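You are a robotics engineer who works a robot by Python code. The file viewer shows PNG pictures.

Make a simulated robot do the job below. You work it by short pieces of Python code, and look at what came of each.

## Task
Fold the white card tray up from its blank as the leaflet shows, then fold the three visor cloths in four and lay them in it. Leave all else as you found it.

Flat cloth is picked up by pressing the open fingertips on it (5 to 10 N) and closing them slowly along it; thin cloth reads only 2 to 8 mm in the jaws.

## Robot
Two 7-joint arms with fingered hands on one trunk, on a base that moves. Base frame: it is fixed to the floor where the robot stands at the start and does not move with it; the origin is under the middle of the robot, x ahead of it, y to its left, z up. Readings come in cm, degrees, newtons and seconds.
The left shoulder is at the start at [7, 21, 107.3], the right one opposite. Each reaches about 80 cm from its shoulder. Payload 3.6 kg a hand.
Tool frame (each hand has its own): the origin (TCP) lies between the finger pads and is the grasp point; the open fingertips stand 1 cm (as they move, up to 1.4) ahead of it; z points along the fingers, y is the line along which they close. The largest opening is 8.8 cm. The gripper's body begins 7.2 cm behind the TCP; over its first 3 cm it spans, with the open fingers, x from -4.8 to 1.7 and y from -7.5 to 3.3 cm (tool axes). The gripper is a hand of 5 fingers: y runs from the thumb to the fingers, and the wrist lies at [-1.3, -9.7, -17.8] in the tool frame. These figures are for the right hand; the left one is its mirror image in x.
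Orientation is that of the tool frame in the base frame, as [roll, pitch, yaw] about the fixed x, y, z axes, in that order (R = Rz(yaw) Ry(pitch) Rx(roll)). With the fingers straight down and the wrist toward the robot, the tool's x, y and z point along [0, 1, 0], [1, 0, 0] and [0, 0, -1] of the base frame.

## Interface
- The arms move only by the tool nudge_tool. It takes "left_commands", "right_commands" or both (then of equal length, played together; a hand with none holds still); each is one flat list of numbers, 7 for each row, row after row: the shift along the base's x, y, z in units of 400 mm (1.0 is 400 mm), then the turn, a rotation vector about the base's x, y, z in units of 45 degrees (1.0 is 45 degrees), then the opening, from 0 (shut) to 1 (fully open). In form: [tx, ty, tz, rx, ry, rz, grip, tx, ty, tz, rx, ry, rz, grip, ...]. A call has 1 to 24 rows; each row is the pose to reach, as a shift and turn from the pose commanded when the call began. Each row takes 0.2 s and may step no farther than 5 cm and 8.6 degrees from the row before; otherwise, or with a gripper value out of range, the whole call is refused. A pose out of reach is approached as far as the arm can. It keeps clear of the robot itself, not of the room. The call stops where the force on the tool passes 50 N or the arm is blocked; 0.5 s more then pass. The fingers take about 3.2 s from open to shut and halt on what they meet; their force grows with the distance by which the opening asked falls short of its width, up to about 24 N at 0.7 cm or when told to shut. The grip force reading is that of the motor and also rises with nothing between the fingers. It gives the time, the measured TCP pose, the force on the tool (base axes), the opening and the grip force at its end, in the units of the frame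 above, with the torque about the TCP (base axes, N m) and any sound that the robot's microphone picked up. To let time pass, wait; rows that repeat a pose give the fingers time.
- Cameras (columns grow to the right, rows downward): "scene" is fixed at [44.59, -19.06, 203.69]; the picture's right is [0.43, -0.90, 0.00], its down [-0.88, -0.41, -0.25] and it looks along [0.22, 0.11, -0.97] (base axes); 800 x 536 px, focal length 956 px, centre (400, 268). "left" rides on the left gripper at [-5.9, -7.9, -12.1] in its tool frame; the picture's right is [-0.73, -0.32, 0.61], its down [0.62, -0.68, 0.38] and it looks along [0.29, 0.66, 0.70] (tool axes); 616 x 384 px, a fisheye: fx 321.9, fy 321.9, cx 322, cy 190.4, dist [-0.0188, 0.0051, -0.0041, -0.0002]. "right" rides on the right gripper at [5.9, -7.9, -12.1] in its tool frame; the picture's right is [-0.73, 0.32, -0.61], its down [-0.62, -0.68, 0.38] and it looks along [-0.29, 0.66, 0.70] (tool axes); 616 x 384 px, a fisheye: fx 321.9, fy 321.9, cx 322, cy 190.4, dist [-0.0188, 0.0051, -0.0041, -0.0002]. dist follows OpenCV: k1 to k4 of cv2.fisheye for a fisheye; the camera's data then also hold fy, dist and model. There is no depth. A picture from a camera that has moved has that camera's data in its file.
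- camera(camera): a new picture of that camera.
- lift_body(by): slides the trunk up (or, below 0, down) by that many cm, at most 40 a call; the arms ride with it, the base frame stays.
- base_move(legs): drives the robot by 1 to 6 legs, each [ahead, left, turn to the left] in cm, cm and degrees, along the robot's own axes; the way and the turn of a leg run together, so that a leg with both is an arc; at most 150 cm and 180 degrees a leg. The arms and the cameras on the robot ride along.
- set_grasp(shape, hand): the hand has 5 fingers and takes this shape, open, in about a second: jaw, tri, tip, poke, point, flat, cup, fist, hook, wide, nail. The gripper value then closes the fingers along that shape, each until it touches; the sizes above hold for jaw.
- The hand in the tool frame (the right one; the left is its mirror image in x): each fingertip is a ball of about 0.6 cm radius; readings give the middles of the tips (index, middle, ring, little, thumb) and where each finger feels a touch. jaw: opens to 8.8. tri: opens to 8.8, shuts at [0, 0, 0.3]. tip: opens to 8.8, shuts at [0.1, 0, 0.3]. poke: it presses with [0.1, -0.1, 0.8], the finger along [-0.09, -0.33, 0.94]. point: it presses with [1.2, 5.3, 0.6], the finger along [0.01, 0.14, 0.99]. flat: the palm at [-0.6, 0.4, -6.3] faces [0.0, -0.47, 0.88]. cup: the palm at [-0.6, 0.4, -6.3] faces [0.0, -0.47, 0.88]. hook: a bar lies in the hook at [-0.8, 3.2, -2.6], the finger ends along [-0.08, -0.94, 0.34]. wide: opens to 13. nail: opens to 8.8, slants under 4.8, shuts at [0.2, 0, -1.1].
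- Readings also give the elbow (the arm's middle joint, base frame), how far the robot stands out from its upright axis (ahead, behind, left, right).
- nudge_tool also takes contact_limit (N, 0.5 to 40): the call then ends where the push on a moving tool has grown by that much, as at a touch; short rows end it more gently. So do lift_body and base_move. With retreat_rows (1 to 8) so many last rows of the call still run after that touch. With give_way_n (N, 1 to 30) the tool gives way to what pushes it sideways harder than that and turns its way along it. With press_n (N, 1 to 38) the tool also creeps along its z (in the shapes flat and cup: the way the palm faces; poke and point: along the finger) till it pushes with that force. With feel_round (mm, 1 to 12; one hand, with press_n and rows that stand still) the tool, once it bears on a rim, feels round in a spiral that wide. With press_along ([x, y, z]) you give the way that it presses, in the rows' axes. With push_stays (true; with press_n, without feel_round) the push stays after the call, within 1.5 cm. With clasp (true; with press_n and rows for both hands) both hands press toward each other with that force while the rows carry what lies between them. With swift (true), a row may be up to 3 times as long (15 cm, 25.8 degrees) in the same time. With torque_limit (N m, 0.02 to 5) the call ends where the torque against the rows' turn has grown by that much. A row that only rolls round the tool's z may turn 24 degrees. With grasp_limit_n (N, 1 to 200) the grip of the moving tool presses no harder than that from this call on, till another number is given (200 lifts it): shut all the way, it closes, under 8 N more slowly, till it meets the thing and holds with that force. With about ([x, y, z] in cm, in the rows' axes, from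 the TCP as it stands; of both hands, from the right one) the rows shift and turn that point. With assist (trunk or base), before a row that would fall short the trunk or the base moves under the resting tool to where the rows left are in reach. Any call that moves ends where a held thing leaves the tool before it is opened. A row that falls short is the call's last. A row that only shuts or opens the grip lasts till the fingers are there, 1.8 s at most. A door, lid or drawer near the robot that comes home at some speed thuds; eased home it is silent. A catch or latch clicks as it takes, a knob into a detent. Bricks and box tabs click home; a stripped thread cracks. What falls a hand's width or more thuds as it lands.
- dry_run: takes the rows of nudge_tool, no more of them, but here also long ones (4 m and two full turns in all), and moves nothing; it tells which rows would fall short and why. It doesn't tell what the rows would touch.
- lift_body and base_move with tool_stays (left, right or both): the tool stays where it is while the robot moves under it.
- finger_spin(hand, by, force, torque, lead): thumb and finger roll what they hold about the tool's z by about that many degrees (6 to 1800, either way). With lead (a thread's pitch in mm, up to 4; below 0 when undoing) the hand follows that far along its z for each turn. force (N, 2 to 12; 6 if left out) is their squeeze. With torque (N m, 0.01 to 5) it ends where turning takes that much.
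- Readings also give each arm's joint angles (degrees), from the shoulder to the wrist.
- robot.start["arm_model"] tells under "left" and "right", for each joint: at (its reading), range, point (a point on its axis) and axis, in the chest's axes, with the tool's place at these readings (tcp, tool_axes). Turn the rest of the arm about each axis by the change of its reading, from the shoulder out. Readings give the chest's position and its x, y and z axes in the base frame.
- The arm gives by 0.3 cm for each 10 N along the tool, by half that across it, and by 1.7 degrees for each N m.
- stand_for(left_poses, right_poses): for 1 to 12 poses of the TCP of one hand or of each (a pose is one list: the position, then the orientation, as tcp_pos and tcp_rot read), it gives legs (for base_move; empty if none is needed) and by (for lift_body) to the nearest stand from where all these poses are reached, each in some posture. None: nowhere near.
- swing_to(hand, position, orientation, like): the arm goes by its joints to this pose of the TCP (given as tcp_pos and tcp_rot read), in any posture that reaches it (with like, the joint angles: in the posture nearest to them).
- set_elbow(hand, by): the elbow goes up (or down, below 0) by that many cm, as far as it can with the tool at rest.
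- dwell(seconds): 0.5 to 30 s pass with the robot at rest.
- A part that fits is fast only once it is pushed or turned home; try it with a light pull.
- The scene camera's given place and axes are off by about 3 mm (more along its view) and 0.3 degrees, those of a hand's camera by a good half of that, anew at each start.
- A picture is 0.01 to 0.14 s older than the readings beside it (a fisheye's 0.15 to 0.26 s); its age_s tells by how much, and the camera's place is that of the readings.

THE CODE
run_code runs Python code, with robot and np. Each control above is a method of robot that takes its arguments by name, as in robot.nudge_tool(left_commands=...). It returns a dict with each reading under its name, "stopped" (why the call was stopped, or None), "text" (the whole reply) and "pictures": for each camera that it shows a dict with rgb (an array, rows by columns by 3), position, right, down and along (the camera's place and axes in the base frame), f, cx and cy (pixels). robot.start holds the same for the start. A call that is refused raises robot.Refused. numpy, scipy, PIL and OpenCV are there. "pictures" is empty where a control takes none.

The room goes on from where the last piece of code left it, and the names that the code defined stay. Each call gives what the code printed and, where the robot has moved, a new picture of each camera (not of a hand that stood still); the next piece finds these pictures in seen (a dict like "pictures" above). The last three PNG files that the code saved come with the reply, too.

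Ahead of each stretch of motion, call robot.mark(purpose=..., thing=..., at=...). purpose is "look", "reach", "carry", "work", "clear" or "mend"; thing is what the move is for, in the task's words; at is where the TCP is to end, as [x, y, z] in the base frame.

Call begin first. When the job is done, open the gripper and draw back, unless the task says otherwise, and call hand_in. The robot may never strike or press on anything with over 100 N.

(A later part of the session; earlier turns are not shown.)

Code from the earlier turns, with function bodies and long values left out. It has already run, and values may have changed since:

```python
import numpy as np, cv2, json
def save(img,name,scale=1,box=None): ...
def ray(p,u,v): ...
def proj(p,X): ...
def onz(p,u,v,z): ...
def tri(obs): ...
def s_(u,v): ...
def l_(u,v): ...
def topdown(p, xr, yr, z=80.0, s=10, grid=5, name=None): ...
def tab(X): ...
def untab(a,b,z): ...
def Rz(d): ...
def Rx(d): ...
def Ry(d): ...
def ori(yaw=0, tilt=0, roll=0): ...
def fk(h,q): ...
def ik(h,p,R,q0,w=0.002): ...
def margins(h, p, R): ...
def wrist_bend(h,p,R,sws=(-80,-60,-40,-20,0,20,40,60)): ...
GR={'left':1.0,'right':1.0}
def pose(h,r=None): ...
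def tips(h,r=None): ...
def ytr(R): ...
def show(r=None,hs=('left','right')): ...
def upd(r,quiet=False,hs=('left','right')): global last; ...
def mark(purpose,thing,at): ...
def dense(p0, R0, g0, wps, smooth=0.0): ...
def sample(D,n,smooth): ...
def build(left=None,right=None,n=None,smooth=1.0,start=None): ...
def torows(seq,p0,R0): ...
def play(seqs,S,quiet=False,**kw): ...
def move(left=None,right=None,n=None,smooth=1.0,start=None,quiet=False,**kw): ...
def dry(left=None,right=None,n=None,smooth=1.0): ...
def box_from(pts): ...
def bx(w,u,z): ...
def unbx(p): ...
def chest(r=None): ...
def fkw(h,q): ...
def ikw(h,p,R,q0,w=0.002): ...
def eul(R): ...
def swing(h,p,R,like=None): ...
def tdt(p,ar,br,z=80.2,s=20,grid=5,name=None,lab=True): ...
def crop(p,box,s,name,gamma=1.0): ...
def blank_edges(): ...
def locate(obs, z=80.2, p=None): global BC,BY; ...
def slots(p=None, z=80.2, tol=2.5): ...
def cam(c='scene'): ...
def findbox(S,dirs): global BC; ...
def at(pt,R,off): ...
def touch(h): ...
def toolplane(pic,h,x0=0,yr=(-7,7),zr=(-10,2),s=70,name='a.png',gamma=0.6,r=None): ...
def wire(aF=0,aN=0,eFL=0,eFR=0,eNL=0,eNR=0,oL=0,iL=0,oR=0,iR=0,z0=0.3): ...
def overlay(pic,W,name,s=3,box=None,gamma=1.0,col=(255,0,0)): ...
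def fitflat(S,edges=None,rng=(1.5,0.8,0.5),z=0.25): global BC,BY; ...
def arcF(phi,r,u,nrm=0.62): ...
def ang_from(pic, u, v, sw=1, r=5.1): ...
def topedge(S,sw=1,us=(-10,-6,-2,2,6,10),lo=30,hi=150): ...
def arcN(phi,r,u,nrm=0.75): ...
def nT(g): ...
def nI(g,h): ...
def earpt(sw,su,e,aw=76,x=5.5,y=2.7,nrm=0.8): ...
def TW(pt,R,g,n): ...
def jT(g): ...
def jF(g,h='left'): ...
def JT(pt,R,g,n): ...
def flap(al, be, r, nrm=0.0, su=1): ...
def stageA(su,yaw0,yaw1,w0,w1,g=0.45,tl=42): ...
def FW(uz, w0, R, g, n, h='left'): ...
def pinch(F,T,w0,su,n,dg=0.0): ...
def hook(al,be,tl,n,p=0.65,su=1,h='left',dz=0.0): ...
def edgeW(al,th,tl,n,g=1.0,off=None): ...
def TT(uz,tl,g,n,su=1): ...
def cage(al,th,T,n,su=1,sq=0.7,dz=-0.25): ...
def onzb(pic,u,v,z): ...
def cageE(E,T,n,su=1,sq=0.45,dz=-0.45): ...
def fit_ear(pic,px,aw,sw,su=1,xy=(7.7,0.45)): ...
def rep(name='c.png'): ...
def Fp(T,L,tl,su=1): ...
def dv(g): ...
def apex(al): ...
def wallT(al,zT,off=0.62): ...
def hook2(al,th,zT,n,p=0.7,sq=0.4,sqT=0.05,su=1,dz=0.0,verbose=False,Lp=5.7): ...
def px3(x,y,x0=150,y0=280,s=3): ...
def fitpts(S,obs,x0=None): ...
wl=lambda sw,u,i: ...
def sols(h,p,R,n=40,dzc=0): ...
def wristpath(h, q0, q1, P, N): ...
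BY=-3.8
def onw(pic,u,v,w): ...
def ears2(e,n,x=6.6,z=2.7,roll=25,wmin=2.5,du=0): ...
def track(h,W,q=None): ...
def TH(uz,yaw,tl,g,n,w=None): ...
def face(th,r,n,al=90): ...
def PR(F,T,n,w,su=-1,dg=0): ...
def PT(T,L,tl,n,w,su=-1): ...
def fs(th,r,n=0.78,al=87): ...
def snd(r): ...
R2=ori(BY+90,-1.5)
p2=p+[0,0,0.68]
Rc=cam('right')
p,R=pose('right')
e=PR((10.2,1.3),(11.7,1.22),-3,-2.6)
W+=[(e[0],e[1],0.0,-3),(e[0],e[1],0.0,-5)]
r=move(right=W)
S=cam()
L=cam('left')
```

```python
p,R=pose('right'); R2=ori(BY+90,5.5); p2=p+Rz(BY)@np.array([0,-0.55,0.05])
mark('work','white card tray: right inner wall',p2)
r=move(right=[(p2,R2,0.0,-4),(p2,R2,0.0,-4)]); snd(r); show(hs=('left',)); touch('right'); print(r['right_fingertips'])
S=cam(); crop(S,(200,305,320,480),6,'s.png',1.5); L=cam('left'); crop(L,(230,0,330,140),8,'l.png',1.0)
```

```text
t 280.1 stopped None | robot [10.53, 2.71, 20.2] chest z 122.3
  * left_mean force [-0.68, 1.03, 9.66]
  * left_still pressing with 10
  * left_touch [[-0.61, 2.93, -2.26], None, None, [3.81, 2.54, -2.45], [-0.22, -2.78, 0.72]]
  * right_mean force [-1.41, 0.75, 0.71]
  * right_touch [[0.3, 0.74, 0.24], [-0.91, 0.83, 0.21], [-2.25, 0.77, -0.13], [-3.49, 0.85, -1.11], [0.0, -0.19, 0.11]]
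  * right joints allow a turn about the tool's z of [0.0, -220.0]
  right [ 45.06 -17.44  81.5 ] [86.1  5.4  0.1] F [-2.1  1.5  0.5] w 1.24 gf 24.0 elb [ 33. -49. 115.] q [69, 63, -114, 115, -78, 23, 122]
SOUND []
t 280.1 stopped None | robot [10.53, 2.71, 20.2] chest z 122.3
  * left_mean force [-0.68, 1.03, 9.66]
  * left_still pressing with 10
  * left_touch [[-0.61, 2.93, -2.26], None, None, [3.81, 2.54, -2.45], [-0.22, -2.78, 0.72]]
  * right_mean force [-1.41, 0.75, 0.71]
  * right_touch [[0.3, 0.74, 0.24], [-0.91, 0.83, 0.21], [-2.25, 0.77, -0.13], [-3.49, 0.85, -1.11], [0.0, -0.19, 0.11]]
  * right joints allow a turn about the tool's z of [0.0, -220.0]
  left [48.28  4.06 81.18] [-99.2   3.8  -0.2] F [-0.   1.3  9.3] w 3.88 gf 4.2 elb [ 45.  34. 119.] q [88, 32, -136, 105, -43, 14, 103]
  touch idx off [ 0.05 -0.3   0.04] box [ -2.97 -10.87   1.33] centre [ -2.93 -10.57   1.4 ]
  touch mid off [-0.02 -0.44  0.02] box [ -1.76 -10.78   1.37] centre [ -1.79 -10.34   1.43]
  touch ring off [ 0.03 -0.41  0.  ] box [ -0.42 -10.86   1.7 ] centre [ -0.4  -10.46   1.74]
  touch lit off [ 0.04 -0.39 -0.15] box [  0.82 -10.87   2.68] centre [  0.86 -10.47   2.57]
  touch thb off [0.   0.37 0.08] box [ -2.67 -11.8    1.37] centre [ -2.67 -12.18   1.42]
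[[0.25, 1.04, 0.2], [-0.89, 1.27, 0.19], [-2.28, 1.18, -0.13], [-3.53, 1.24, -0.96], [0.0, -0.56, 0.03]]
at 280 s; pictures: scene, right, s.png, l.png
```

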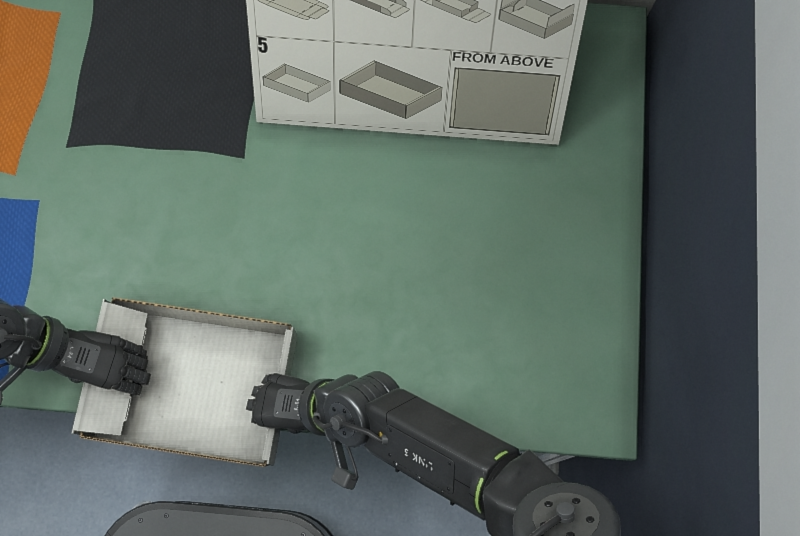

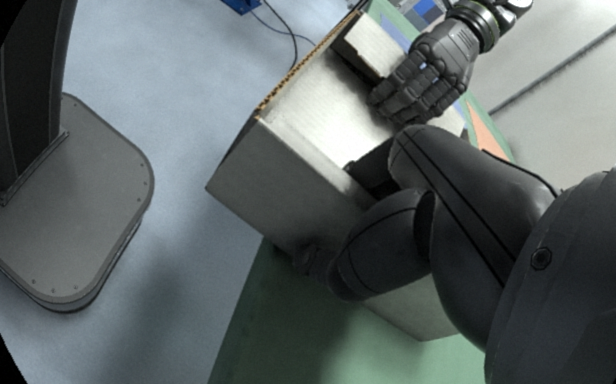

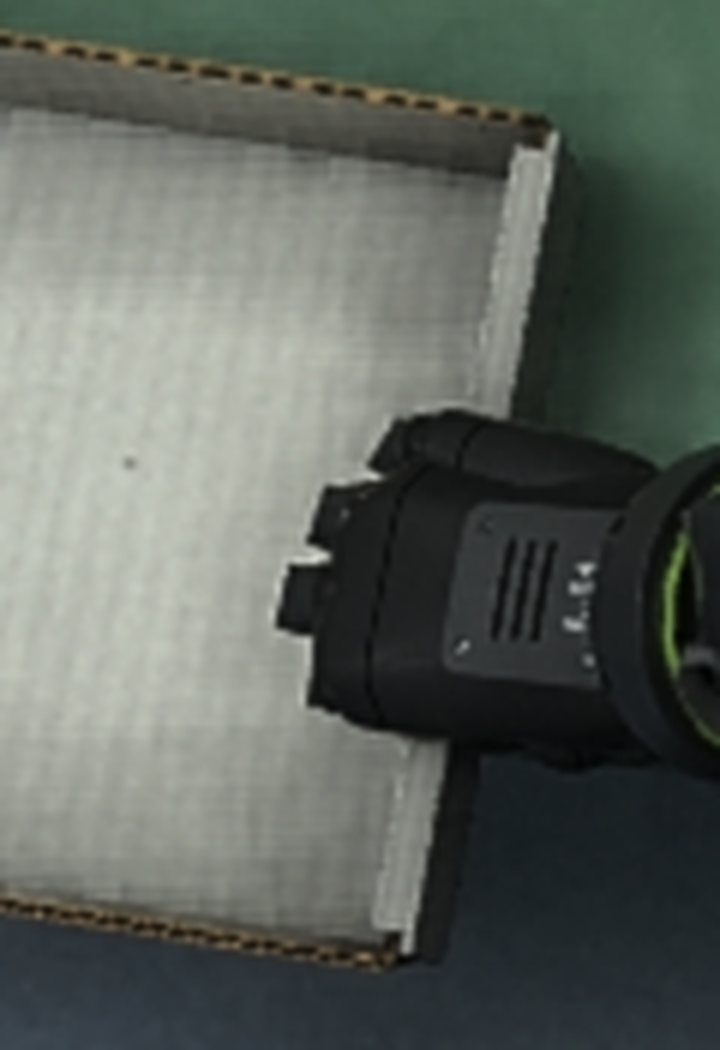

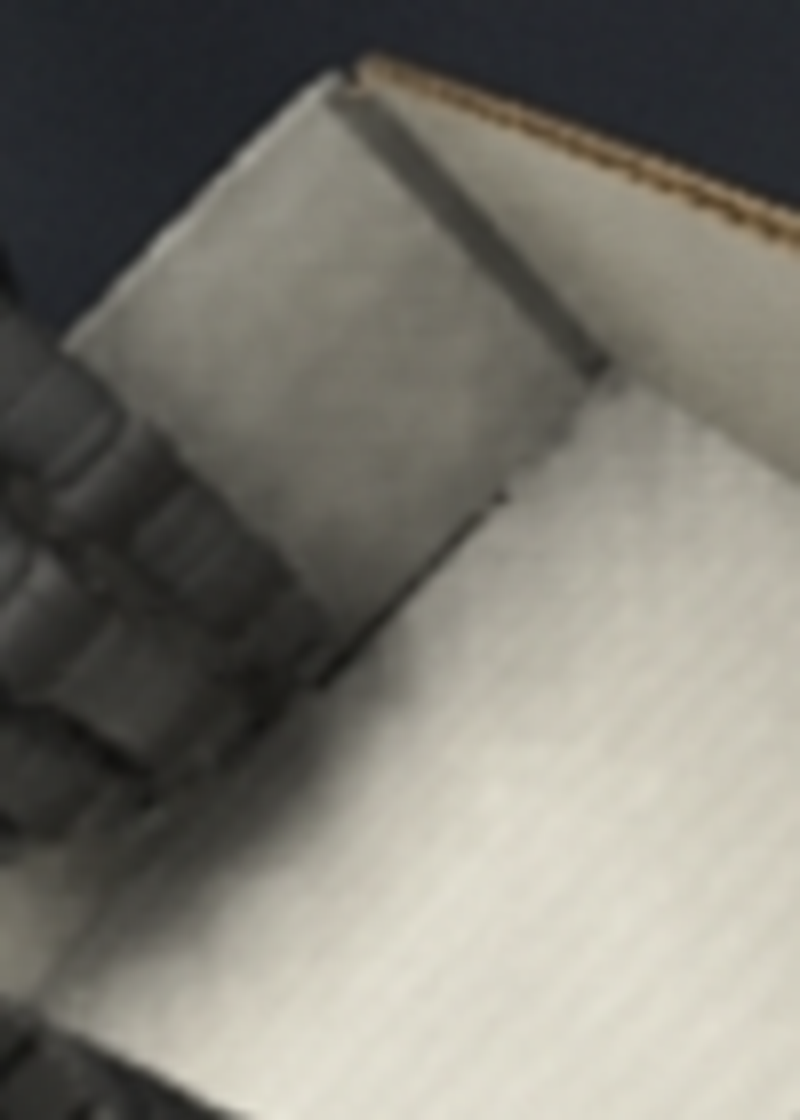

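```python
p,R=pose('right'); R2=ori(BY+90,-1.0); p2=p+Rz(BY)@np.array([0,-0.2,-0.55])
mark('work','white card tray: right tabs',p2)
r=move(right=[(p2,R2,0.0,-4),(p2,R2,0.0,-3)]); snd(r); show(hs=('left',)); touch('right'); print(r['right_fingertips'])
S=cam(); crop(S,(200,305,320,480),6,'s.png',1.5); L=cam('left'); crop(L,(230,0,330,140),8,'l.png',1.0); print(r['text'][-600:])
```

```text
t 281.6 stopped None | robot [10.53, 2.71, 20.2] chest z 122.26
  * left_mean force [0.3, -0.05, 9.89]
  * left_still pressing with 10
  * left_touch [[-0.73, 3.0, -2.28], None, None, [3.8, 2.54, -2.36], [-0.15, -2.83, 0.68]]
  * right_mean force [-2.72, 2.77, 12.43]
  * right_touch [[0.34, 0.8, 0.19], [-0.91, 0.83, 0.16], [-2.34, 0.73, -0.09], [-3.55, 0.77, -1.11], [0.05, -0.06, 0.0]]
  * right joints allow a turn about the tool's z of [0.0, -210.0]
  right [ 45.1  -17.44  81.4 ] [86.1 -0.5 -0.4] F [-1.1  3.7 14. ] w 1.33 gf 23.9 elb [ 34. -48. 116.] q [75, 60, -120, 117, -94, 24, 141]
SOUND []
t 281.6 stopped None | robot [10.53, 2.71, 20.2] chest z 122.26
  * left_mean force [0.3, -0.05, 9.89]
  * left_still pressing with 10
  * left_touch [[-0.73, 3.0, -2.28], None, None, [3.8, 2.54, -2.36], [-0.15, -2.83, 0.68]]
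  * right_mean force [-2.72, 2.77, 12.43]
  * right_touch [[0.34, 0.8, 0.19], [-0.91, 0.83, 0.16], [-2.34, 0.73, -0.09], [-3.55, 0.77, -1.11], [0.05, -0.06, 0.0]]
  * right joints allow a turn about the tool's z of [0.0, -210.0]
  left [48.26  4.09 81.19] [-99.2   3.8  -0.2] F [ 0.4 -0.1  9.5] w 3.84 gf 4.6 elb [ 45.  34. 119.] q [88, 32, -136, 105, -43, 14, 103]
  touch idx off [ 0.09 -0.24 -0.01] box [ -2.97 -10.83   1.2 ] centre [ -2.88 -10.59   1.19]
  touch mid off [-0.02 -0.44 -0.03] box [ -1.72 -10.8    1.24] centre [ -1.74 -10.36   1.21]
  touch ring off [-0.06 -0.45  0.04] box [ -0.29 -10.89   1.5 ] centre [ -0.36 -10.44   1.54]
  touch lit off [-0.05 -0.38 -0.02] box [  0.91 -10.84   2.53] centre [  0.86 -10.46   2.5 ]
  touch thb off [ 0.05  0.5  -0.03] box [ -2.68 -11.69   1.4 ] centre [ -2.63 -12.19   1.37]
[[0.25, 1.04, 0.2], [-0.89, 1.27, 0.19], [-2.28, 1.18, -0.13], [-3.5, 1.15, -1.09], [0.0, -0.56, 0.03]]
9], [-2.28, 1.18, -0.13], [-3.5, 1.15, -1.09], [0.0, -0.56, 0.03]]
right_touch: [[0.34, 0.8, 0.19], [-0.91, 0.83, 0.16], [-2.34, 0.73, -0.09], [-3.55, 0.77, -1.11], [0.05, -0.06, 0.0]]
right_joint angles: [75.0, 60.5, -120.1, 117.3, -94.3, 24.0, 140.9]
right_elbow: [49.0, -32.9, 116.4]
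right joints allow a turn about the tool's z of: [0.0, -210.0]
trunk travel left (down, up): [-75.9, 18.1]
robot x, y, heading: [10.53, 2.71, 20.2]
stands out: [45.0, 27.0, 43.0, 54.0]
chest position: [10.94, 2.56, 122.26]
chest axes: [[0.9367, 0.3502, -0.0007], [-0.3502, 0.9367, -0.0005], [0.0004, 0.0007, 1.0]]
at 282 s; pictures: scene, right, s.png, l.png
```

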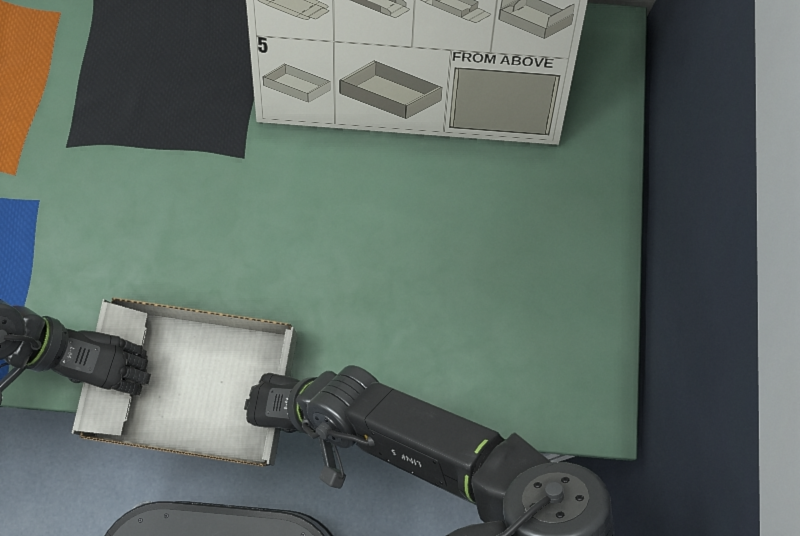

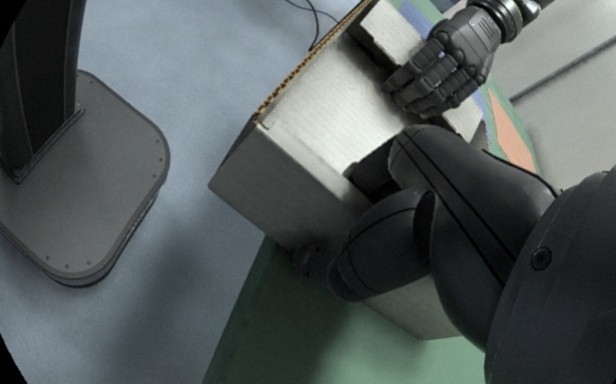

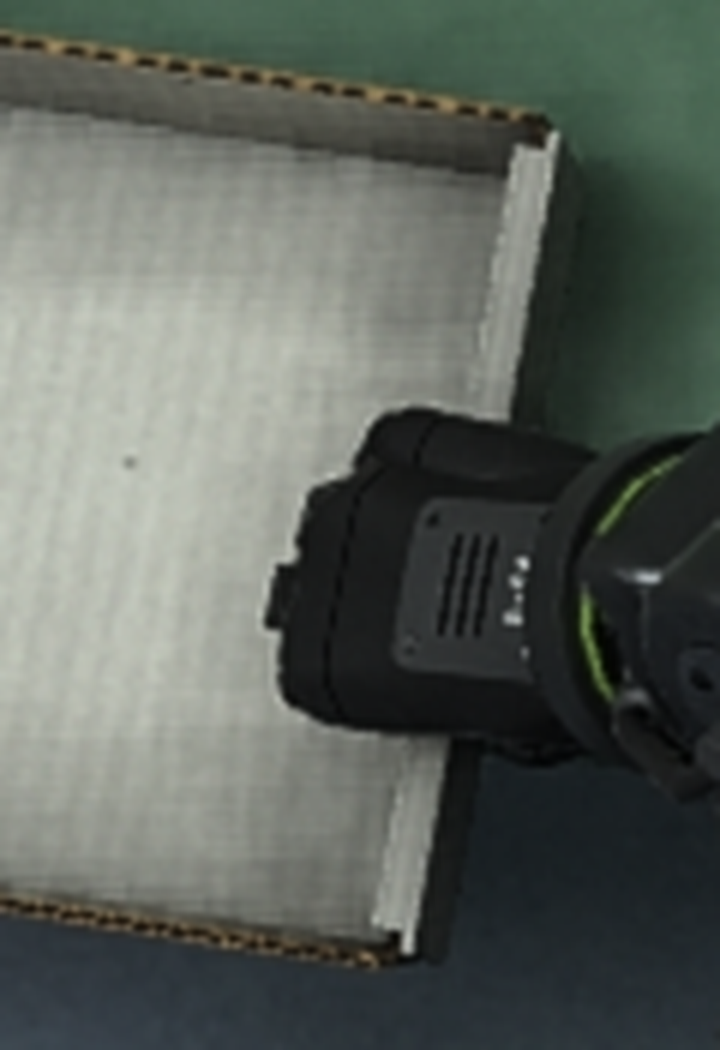

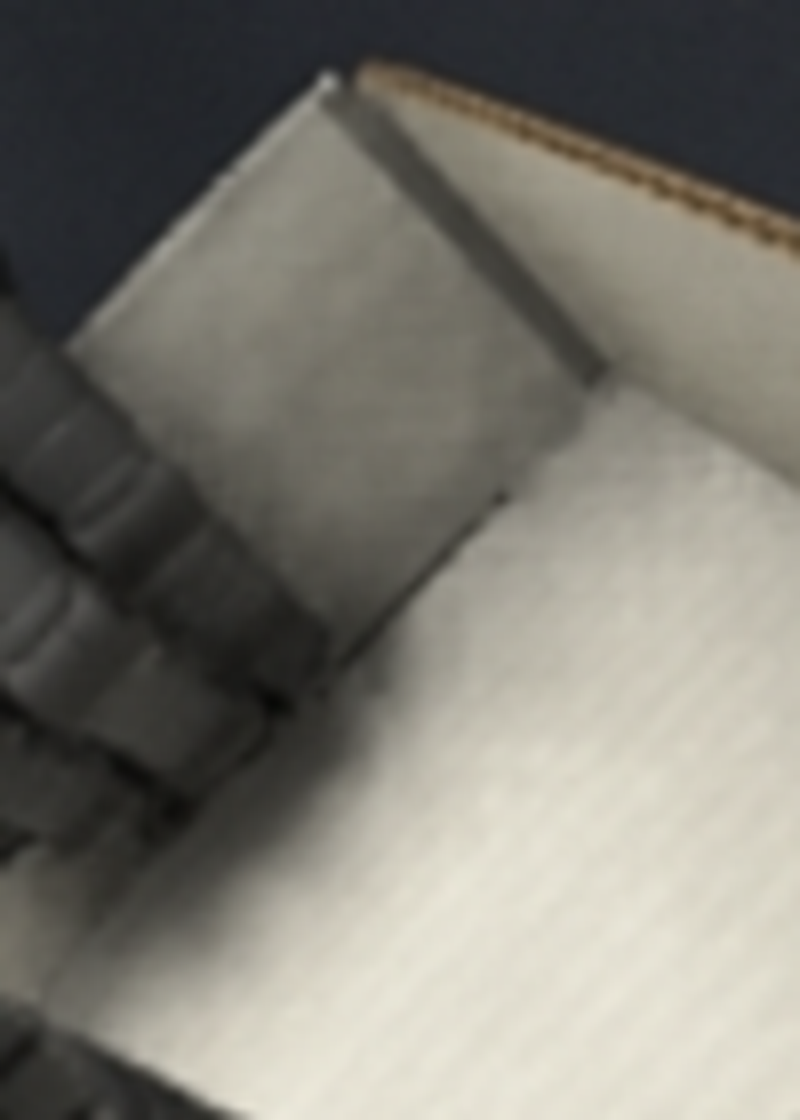

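```python
print([k for k in r.keys()])
p,R=pose('right'); R2=ori(BY+90,11.0); p2=p+Rz(BY)@np.array([0,-0.35,0.35])
mark('work','white card tray: right tabs',p2)
r=move(right=[(p2,R2,0.0,-5),(p2,R2,0.0,-3)]); snd(r); show(hs=('left',)); touch('right'); print(r['right_fingertips'])
S=cam(); crop(S,(200,305,320,480),6,'s.png',1.5); L=cam('left'); crop(L,(230,0,330,140),8,'l.png',1.0)
```

```text
['stopped', 'text', 'time', 'left_tcp_pos', 'left_tcp_rot', 'left_ft_force', 'left_mean force', 'left_still pressing with', 'left_ft_torque', 'left_grip_width', 'left_finger_force', 'left_shape', 'left_fingertips', 'left_touch', 'left_joint angles', 'left_elbow', 'right_tcp_pos', 'right_tcp_rot', 'right_ft_force', 'right_mean force', 'right_ft_torque', 'right_grip_width', 'right_finger_force', 'right_shape', 'right_fingertips', 'right_touch', 'right_joint angles', 'right_elbow', "right joints allow a turn about the tool's z of", 'trunk travel left (down, up)', 'robot x, y, heading', 'stands out', 'chest position', 'chest axes', 'pictures']
t 283.8 stopped None | robot [10.53, 2.71, 20.2] chest z 122.26
  * left_mean force [1.48, -4.0, 9.44]
  * left_still pressing with 10
  * left_touch [[-0.67, 3.05, -2.38], None, [2.56, 2.82, -2.11], [3.76, 2.54, -2.37], [-0.24, -2.67, 0.76]]
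  * right_mean force [-3.35, 7.55, 4.42]
  * right_touch [[0.96, 0.9, 0.23], [-0.95, 0.87, 0.25], [-2.41, 0.88, 0.01], [-3.54, 1.05, -1.19], [-0.03, -0.12, 0.14]]
  * right joints allow a turn about the tool's z of [10.0, -240.0]
  right [ 45.05 -17.79  81.45] [85.9 10.3  0.1] F [-0.2  8.3  4.4] w 1.08 gf 24.0 elb [ 31. -49. 115.] q [63, 66, -109, 113, -63, 23, 104]
SOUND []
t 283.8 stopped None | robot [10.53, 2.71, 20.2] chest z 122.26
  * left_mean force [1.48, -4.0, 9.44]
  * left_still pressing with 10
  * left_touch [[-0.67, 3.05, -2.38], None, [2.56, 2.82, -2.11], [3.76, 2.54, -2.37], [-0.24, -2.67, 0.76]]
  * right_mean force [-3.35, 7.55, 4.42]
  * right_touch [[0.96, 0.9, 0.23], [-0.95, 0.87, 0.25], [-2.41, 0.88, 0.01], [-3.54, 1.05, -1.19], [-0.03, -0.12, 0.14]]
  * right joints allow a turn about the tool's z of [10.0, -240.0]
  left [48.29  3.98 81.15] [-99.3   3.6  -0.2] F [-0.8 -4.6  9.1] w 3.84 gf 6.1 elb [ 45.  34. 120.] q [89, 32, -136, 105, -43, 13, 103]
  touch idx off [ 0.07 -0.17 -0.1 ] box [ -3.61 -11.05   1.39] centre [ -3.54 -10.86   1.32]
  touch mid off [ 0.   -0.36 -0.09] box [ -1.7  -11.08   1.36] centre [ -1.7  -10.71   1.33]
  touch ring off [ 0.04 -0.41  0.06] box [ -0.24 -11.11   1.59] centre [ -0.2  -10.72   1.73]
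  touch lit off [-0.07 -0.37 -0.18] box [  0.89 -11.16   2.8 ] centre [  0.82 -10.76   2.69]
  touch thb off [0.04 0.3  0.05] box [ -2.62 -12.07   1.29] centre [ -2.58 -12.37   1.29]
[[0.89, 1.07, 0.33], [-0.95, 1.23, 0.34], [-2.45, 1.29, -0.05], [-3.47, 1.42, -1.01], [-0.07, -0.42, 0.09]]
at 284 s; pictures: scene, right, s.png, l.png
```

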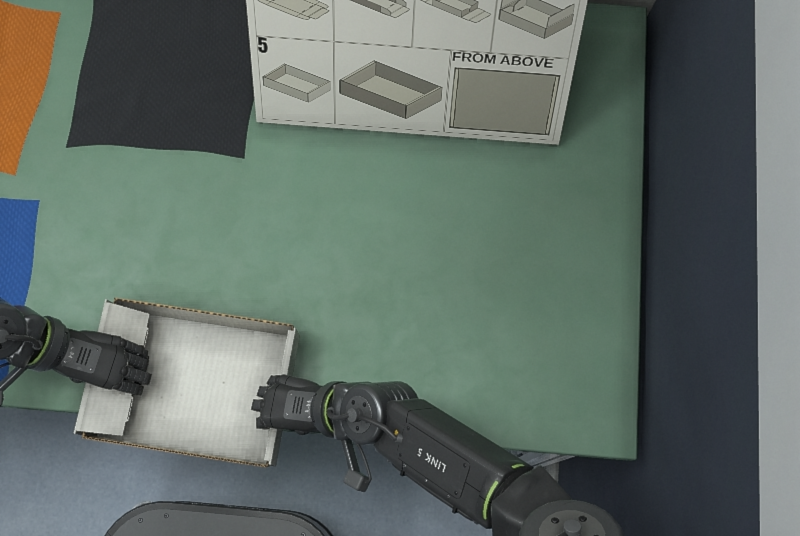

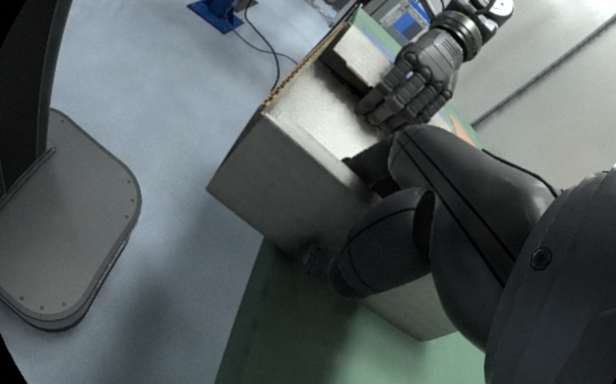

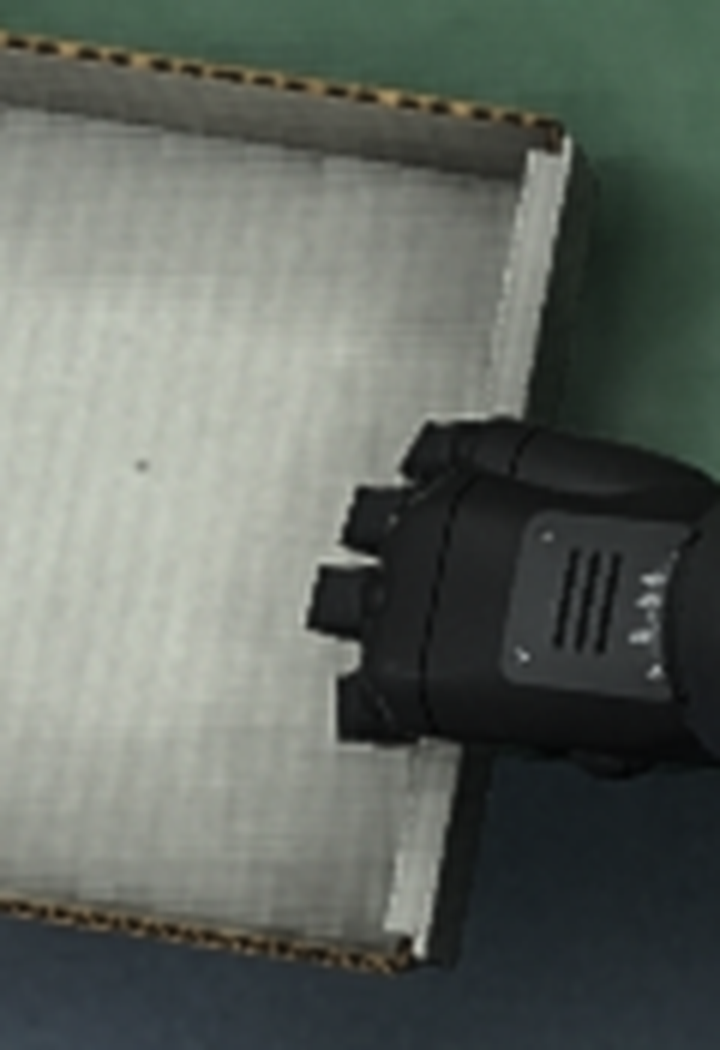

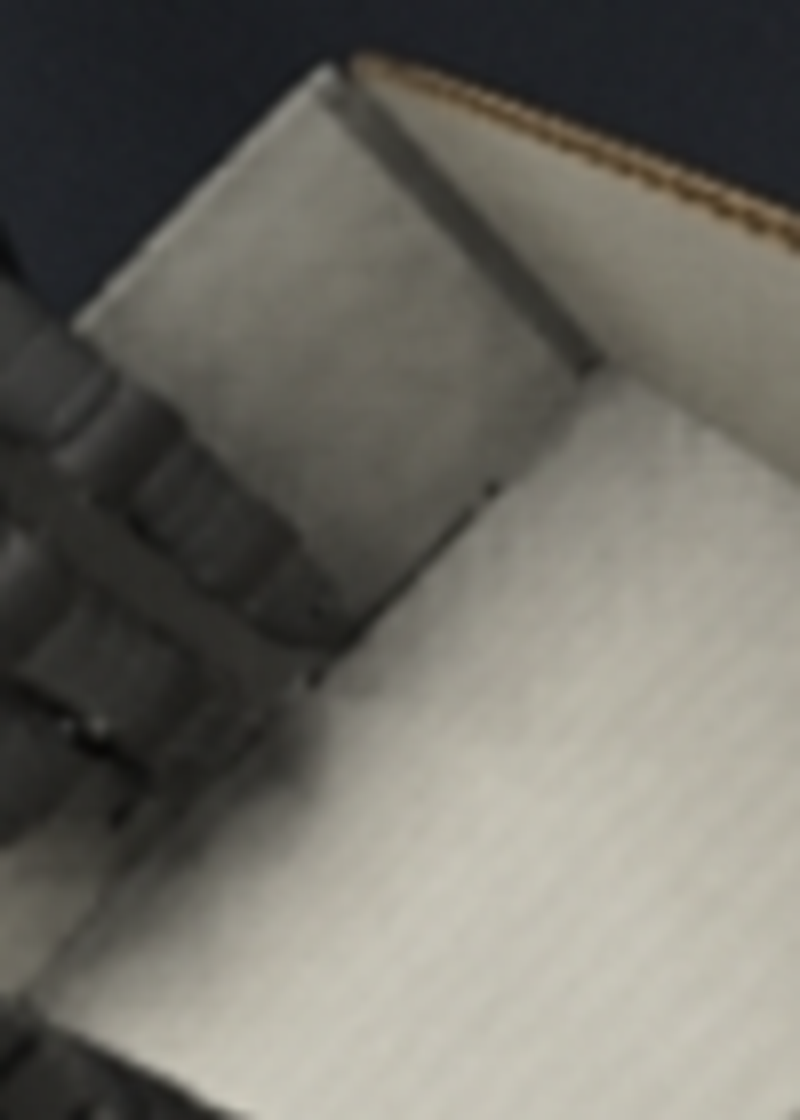

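```python
p,R=pose('right'); R2=ori(BY+90,-7.0); p2=p+Rz(BY)@np.array([0,0.05,-0.5])
mark('work','white card tray: right tabs',p2)
r=move(right=[(p2,R2,0.0,-5),(p2,R2,0.0,-2)]); snd(r); touch('right'); print(r['right_fingertips'])
L=cam('left'); crop(L,(230,0,330,140),8,'l0.png',1.0)
if 'click' not in r['text']:
    p,R=pose('right'); R2=ori(BY+90,0); p2=p+Rz(BY)@np.array([0,0.15,0.65])
    r=move(right=[(p2,R2,0.16,-4),(p2,R2,0.16,-2)]); snd(r); show(hs=('left',)); touch('right'); print(r['right_fingertips'])
S=cam(); crop(S,(200,305,320,480),6,'s.png',1.5); L=cam('left'); crop(L,(230,0,330,140),8,'l.png',1.0)
```

```text
t 285.8 stopped None | robot [10.53, 2.71, 20.2] chest z 122.28
  * left_still pressing with 10
  * left_touch [[-0.72, 3.02, -2.37], None, None, [3.78, 2.62, -2.44], [-0.22, -2.68, 0.8]]
  * right_touch [[0.82, 0.7, 0.26], [-0.81, 0.63, 0.2], [-2.28, 0.6, -0.04], None, [0.14, -0.24, 0.11]]
  * right joints allow a turn about the tool's z of [10.0, -200.0]
  right [ 45.1  -17.61  81.41] [85.6 -6.2 -0.2] F [ 0.4  6.2 16.6] w 1.15 gf 23.7 elb [ 35. -47. 116.] q [75, 59, -118, 119, -105, 30, 153]
SOUND []
  touch idx off [ 0.02 -0.35  0.05] box [ -3.43 -11.12   1.07] centre [ -3.41 -10.77   1.09]
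  touch mid off [-0.09 -0.45  0.04] box [ -1.8  -11.2    1.15] centre [ -1.89 -10.74   1.14]
  touch ring off [ 0.07 -0.4   0.09] box [ -0.34 -11.21   1.39] centre [ -0.26 -10.8    1.44]
  touch thb off [0.06 0.39 0.  ] box [ -2.76 -12.05   1.33] centre [ -2.7  -12.43   1.37]
[[0.8, 1.05, 0.21], [-0.72, 1.08, 0.16], [-2.35, 1.0, -0.13], [-3.58, 1.24, -1.03], [0.08, -0.63, 0.11]]
t 287.7 stopped None | robot [10.54, 2.71, 20.2] chest z 122.26
  * left_still pressing with 10
  * left_touch [[-0.75, 3.05, -2.42], None, None, [3.87, 2.53, -2.37], [-0.14, -2.57, 0.63]]
  * right_touch [[0.86, 0.85, 0.23], [-0.79, 0.78, 0.23], [-2.34, 0.82, -0.09], [-3.5, 0.79, -1.02], None]
  * right joints allow a turn about the tool's z of [0.0, -210.0]
  right [ 45.14 -17.77  81.43] [86.2 -0.6 -0.1] F [-0.   4.   0.8] w 1.43 gf 0.0 elb [ 34. -48. 116.] q [74, 61, -118, 117, -93, 25, 140]
SOUND []
t 287.7 stopped None | robot [10.54, 2.71, 20.2] chest z 122.26
  * left_still pressing with 10
  * left_touch [[-0.75, 3.05, -2.42], None, None, [3.87, 2.53, -2.37], [-0.14, -2.57, 0.63]]
  * right_touch [[0.86, 0.85, 0.23], [-0.79, 0.78, 0.23], [-2.34, 0.82, -0.09], [-3.5, 0.79, -1.02], None]
  * right joints allow a turn about the tool's z of [0.0, -210.0]
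  left [48.28  3.95 81.16] [-99.3   3.7  -0.2] F [-0.6 -1.8  8.4] w 3.81 gf 4.4 elb [ 45.  34. 120.] q [89, 32, -137, 105, -43, 13, 103]
  touch idx off [ 0.07 -0.51  0.02] box [ -3.42 -11.11   1.19] centre [ -3.36 -10.6    1.2 ]
  touch mid off [ 0.06 -0.53  0.04] box [ -1.77 -11.17   1.19] centre [ -1.72 -10.64   1.23]
  touch ring off [-0.1  -0.49 -0.06] box [ -0.22 -11.12   1.52] centre [ -0.33 -10.63   1.45]
  touch lit off [-0.06 -0.57  0.  ] box [  0.93 -11.13   2.45] centre [  0.87 -10.56   2.44]
[[0.79, 1.36, 0.21], [-0.85, 1.31, 0.19], [-2.24, 1.31, -0.03], [-3.44, 1.36, -1.02], [0.07, -0.8, 0.16]]
at 288 s; pictures: scene, right, l0.png, s.png, l.png
```

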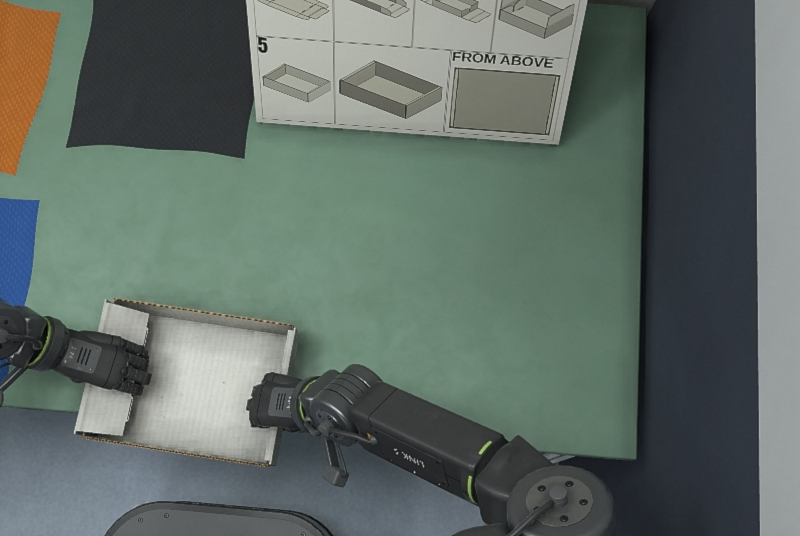

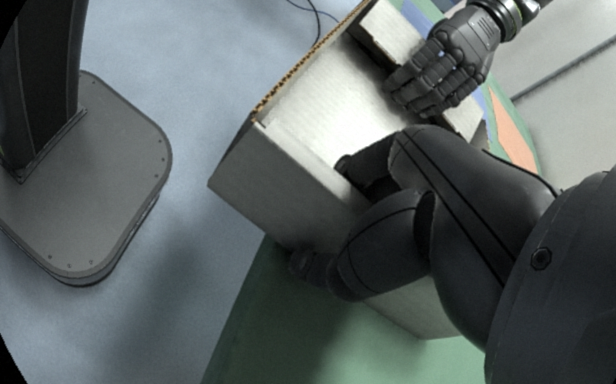

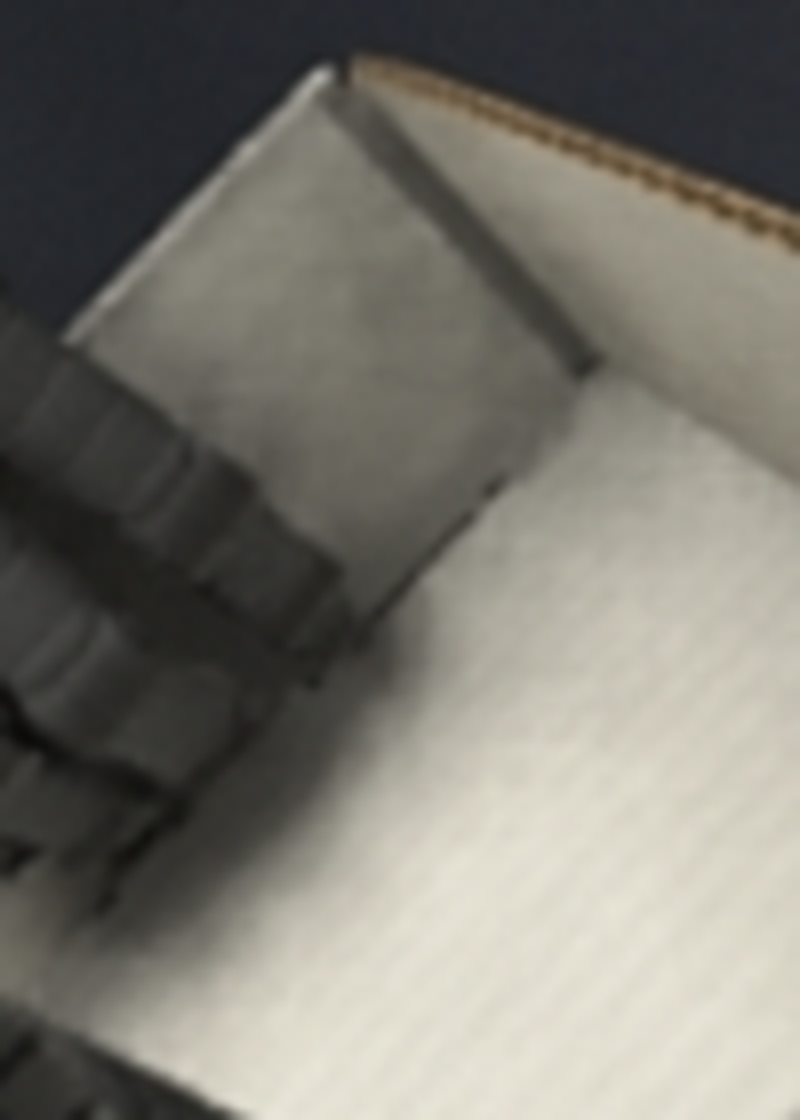

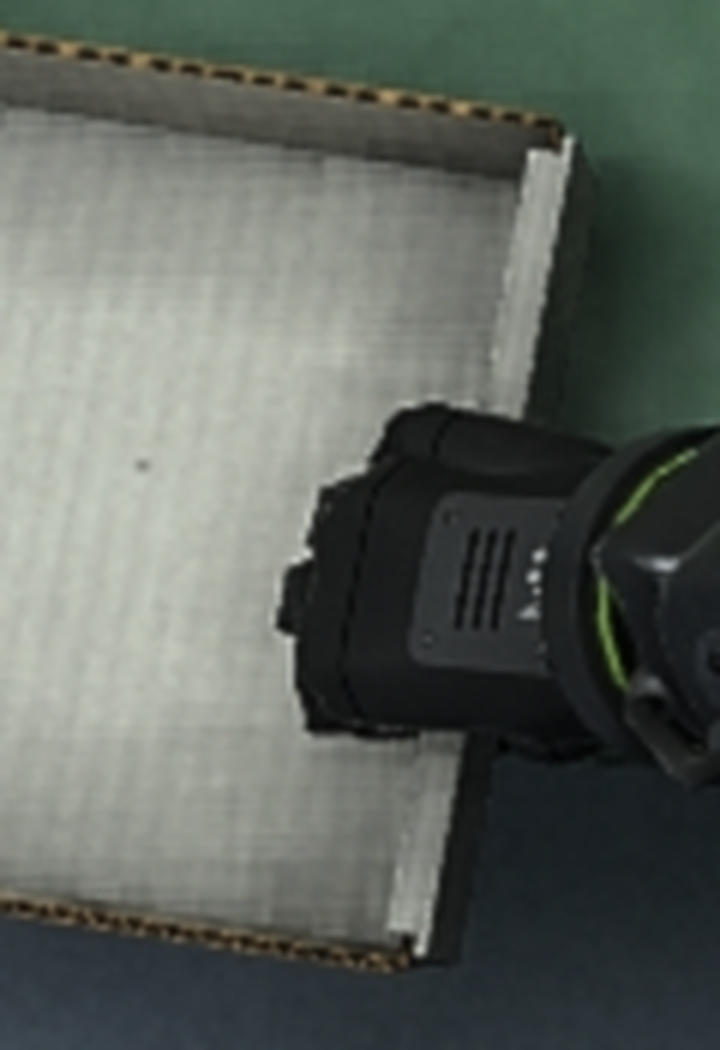

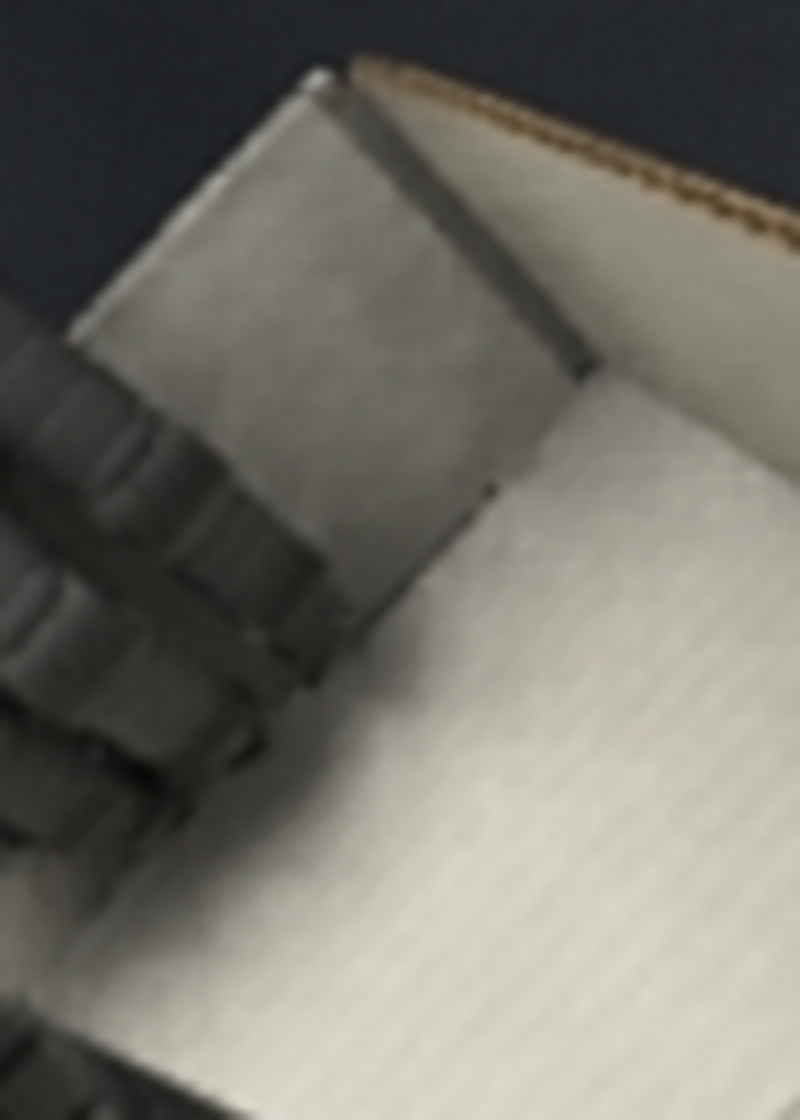

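```python
R0=ori(BY+90,0); uc=-11.55
W=[(bx(-2.5,uc+0.25,1.7),R0,0.27,-2),(bx(-1.8,uc+0.1,5.5),R0,0.22,-2),(bx(-0.7,uc,7.5),R0,0.05,-3),(bx(-0.7,uc,7.1),R0,0.0,-3)]
mark('work','white card tray: top of the right end wall',bx(-0.7,uc,6.5))
r=move(right=W); snd(r); touch('right'); print(np.round([unbx(t) for t in tips('right')],2))
S=cam(); crop(S,(200,305,320,480),6,'s.png',1.5); L=cam('left'); crop(L,(200,0,330,140),8,'l.png',1.0)
```

```text
t 290.3 stopped None | robot [10.54, 2.71, 20.2] chest z 122.26
  * left_still pressing with 10
  * left_touch [[-0.69, 2.92, -2.4], None, None, [3.84, 2.5, -2.38], [-0.16, -2.59, 0.62]]
  * right joints allow a turn about the tool's z of [10.0, -270.0]
  right [ 47.01 -17.59  87.06] [85.9  0.2  0.2] F [-0.9 -0.4  0.2] w 0.0 gf 15.9 elb [ 33. -49. 118.] q [80, 64, -114, 121, -86, 33, 139]
SOUND []
  no touch
[[ -1.16 -11.24   6.63]
 [  0.13 -11.32   6.74]
 [  1.61 -11.47   7.08]
 [  2.72 -11.3    7.98]
 [ -0.75 -11.97   6.75]]
at 291 s; pictures: scene, right, s.png, l.png
```

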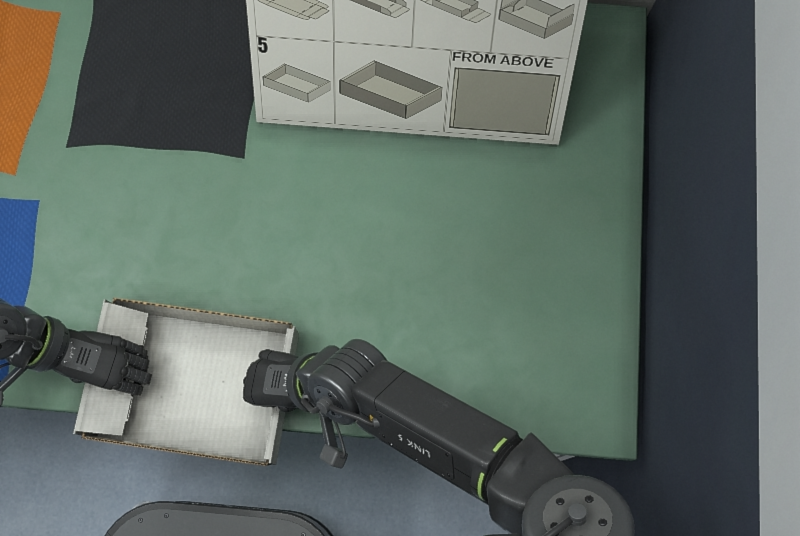

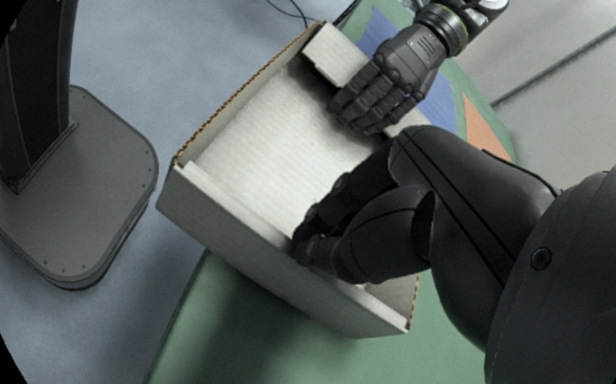

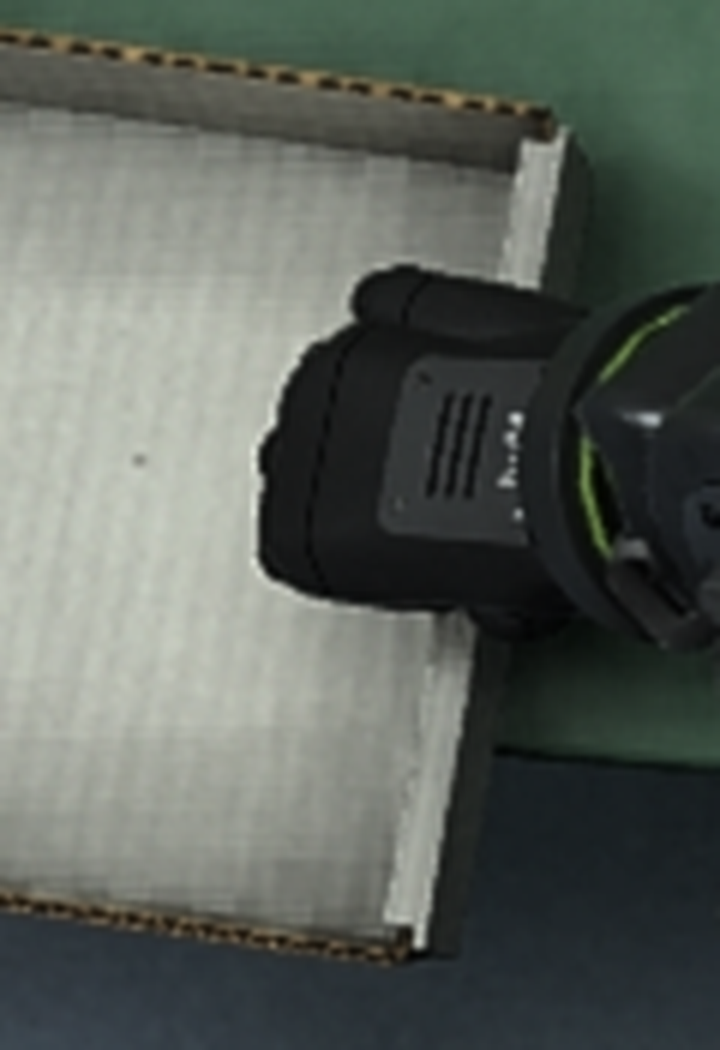

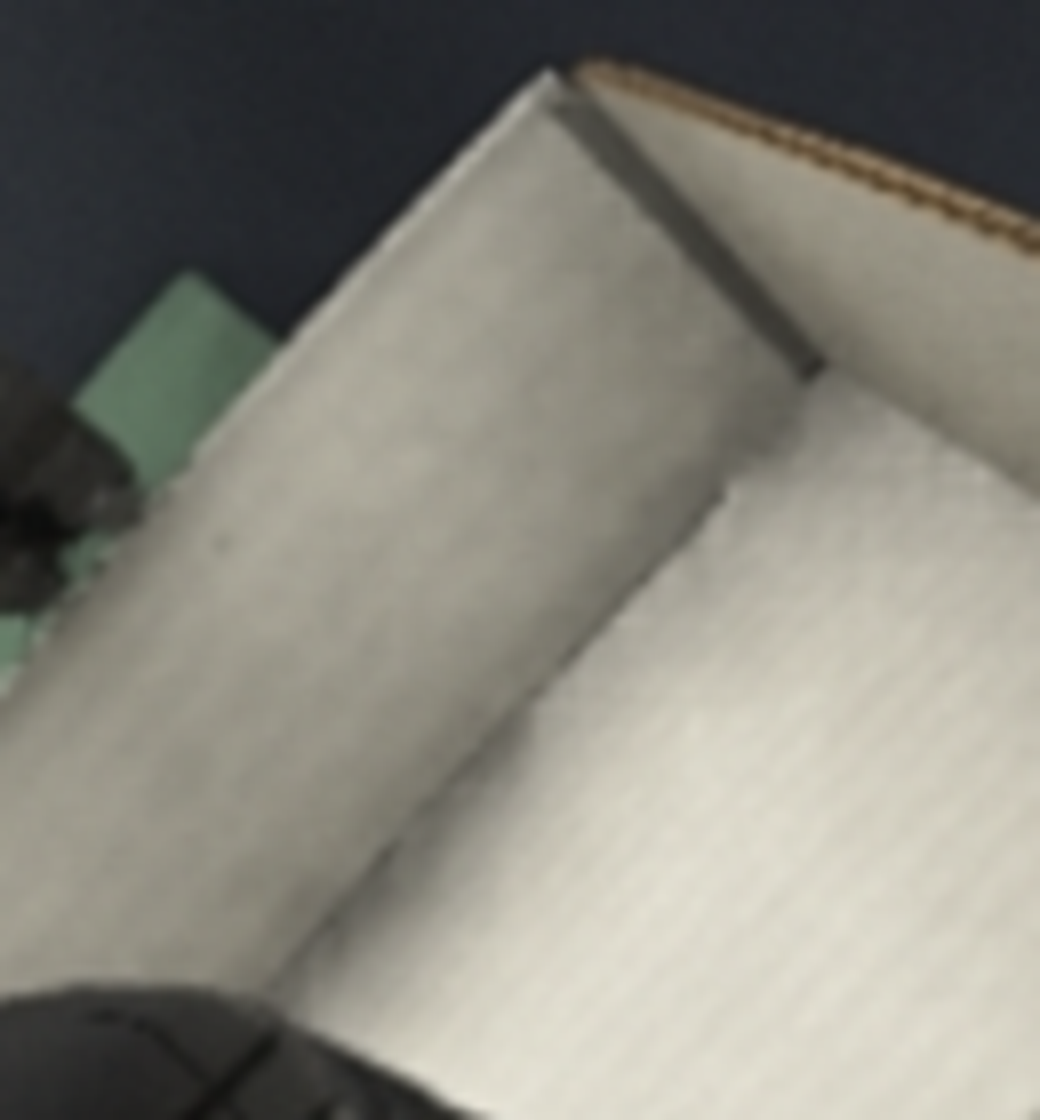

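```python
R0=ori(BY+90,-4); tg=bx(-0.7,-11.42,6.55)
r=move(right=[(tg,R0,0.0,-2),(tg,R0,0.0,-6)],press_n=28,press_along=[0,0,-1]); snd(r); touch('right'); show(hs=('left',)); print(np.round([unbx(t) for t in tips('right')],2))
S=cam(); crop(S,(200,305,320,480),6,'s.png',1.5); L=cam('left'); crop(L,(200,0,330,140),8,'l.png',1.0)
```

```text
t 293.2 stopped None | robot [10.54, 2.71, 20.2] chest z 122.27
  * left_mean force [1.75, -0.93, 10.43]
  * left_still pressing with 10
  * left_touch [[-0.72, 2.91, -2.44], None, None, [3.91, 2.44, -2.39], [-0.05, -2.55, 0.62]]
  * right_mean force [-0.15, -3.93, 28.72]
  * right_touch [None, None, None, None, [0.01, -0.24, 0.75]]
  * right joints allow a turn about the tool's z of [10.0, -220.0]
  * heard click, click
  right [ 47.04 -17.31  86.37] [85.7 -4.1 -0.3] F [-2.2 -5.5 27. ] w 0.0 gf 17.8 elb [ 35. -48. 118.] q [80, 61, -114, 121, -94, 35, 148]
SOUND ['heard: click, click']
  touch thb off [ 0.   -0.13  0.45] box [ -0.71 -11.65   5.64] centre [ -0.71 -11.49   6.08]
t 293.2 stopped None | robot [10.54, 2.71, 20.2] chest z 122.27
  * left_mean force [1.75, -0.93, 10.43]
  * left_still pressing with 10
  * left_touch [[-0.72, 2.91, -2.44], None, None, [3.91, 2.44, -2.39], [-0.05, -2.55, 0.62]]
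  * right_mean force [-0.15, -3.93, 28.72]
  * right_touch [None, None, None, None, [0.01, -0.24, 0.75]]
  * right joints allow a turn about the tool's z of [10.0, -220.0]
  * heard click, click
  left [48.21  3.94 81.18] [-99.3   3.8  -0.1] F [ 1.1 -1.3  9.4] w 3.84 gf 3.8 elb [ 45.  34. 119.] q [88, 32, -136, 104, -43, 14, 102]
[[ -1.28 -10.96   6.02]
 [  0.21 -11.46   6.33]
 [  1.61 -11.56   6.46]
 [  2.75 -11.32   7.35]
 [ -0.71 -11.49   6.08]]
at 293 s; pictures: scene, right, s.png, l.png
```

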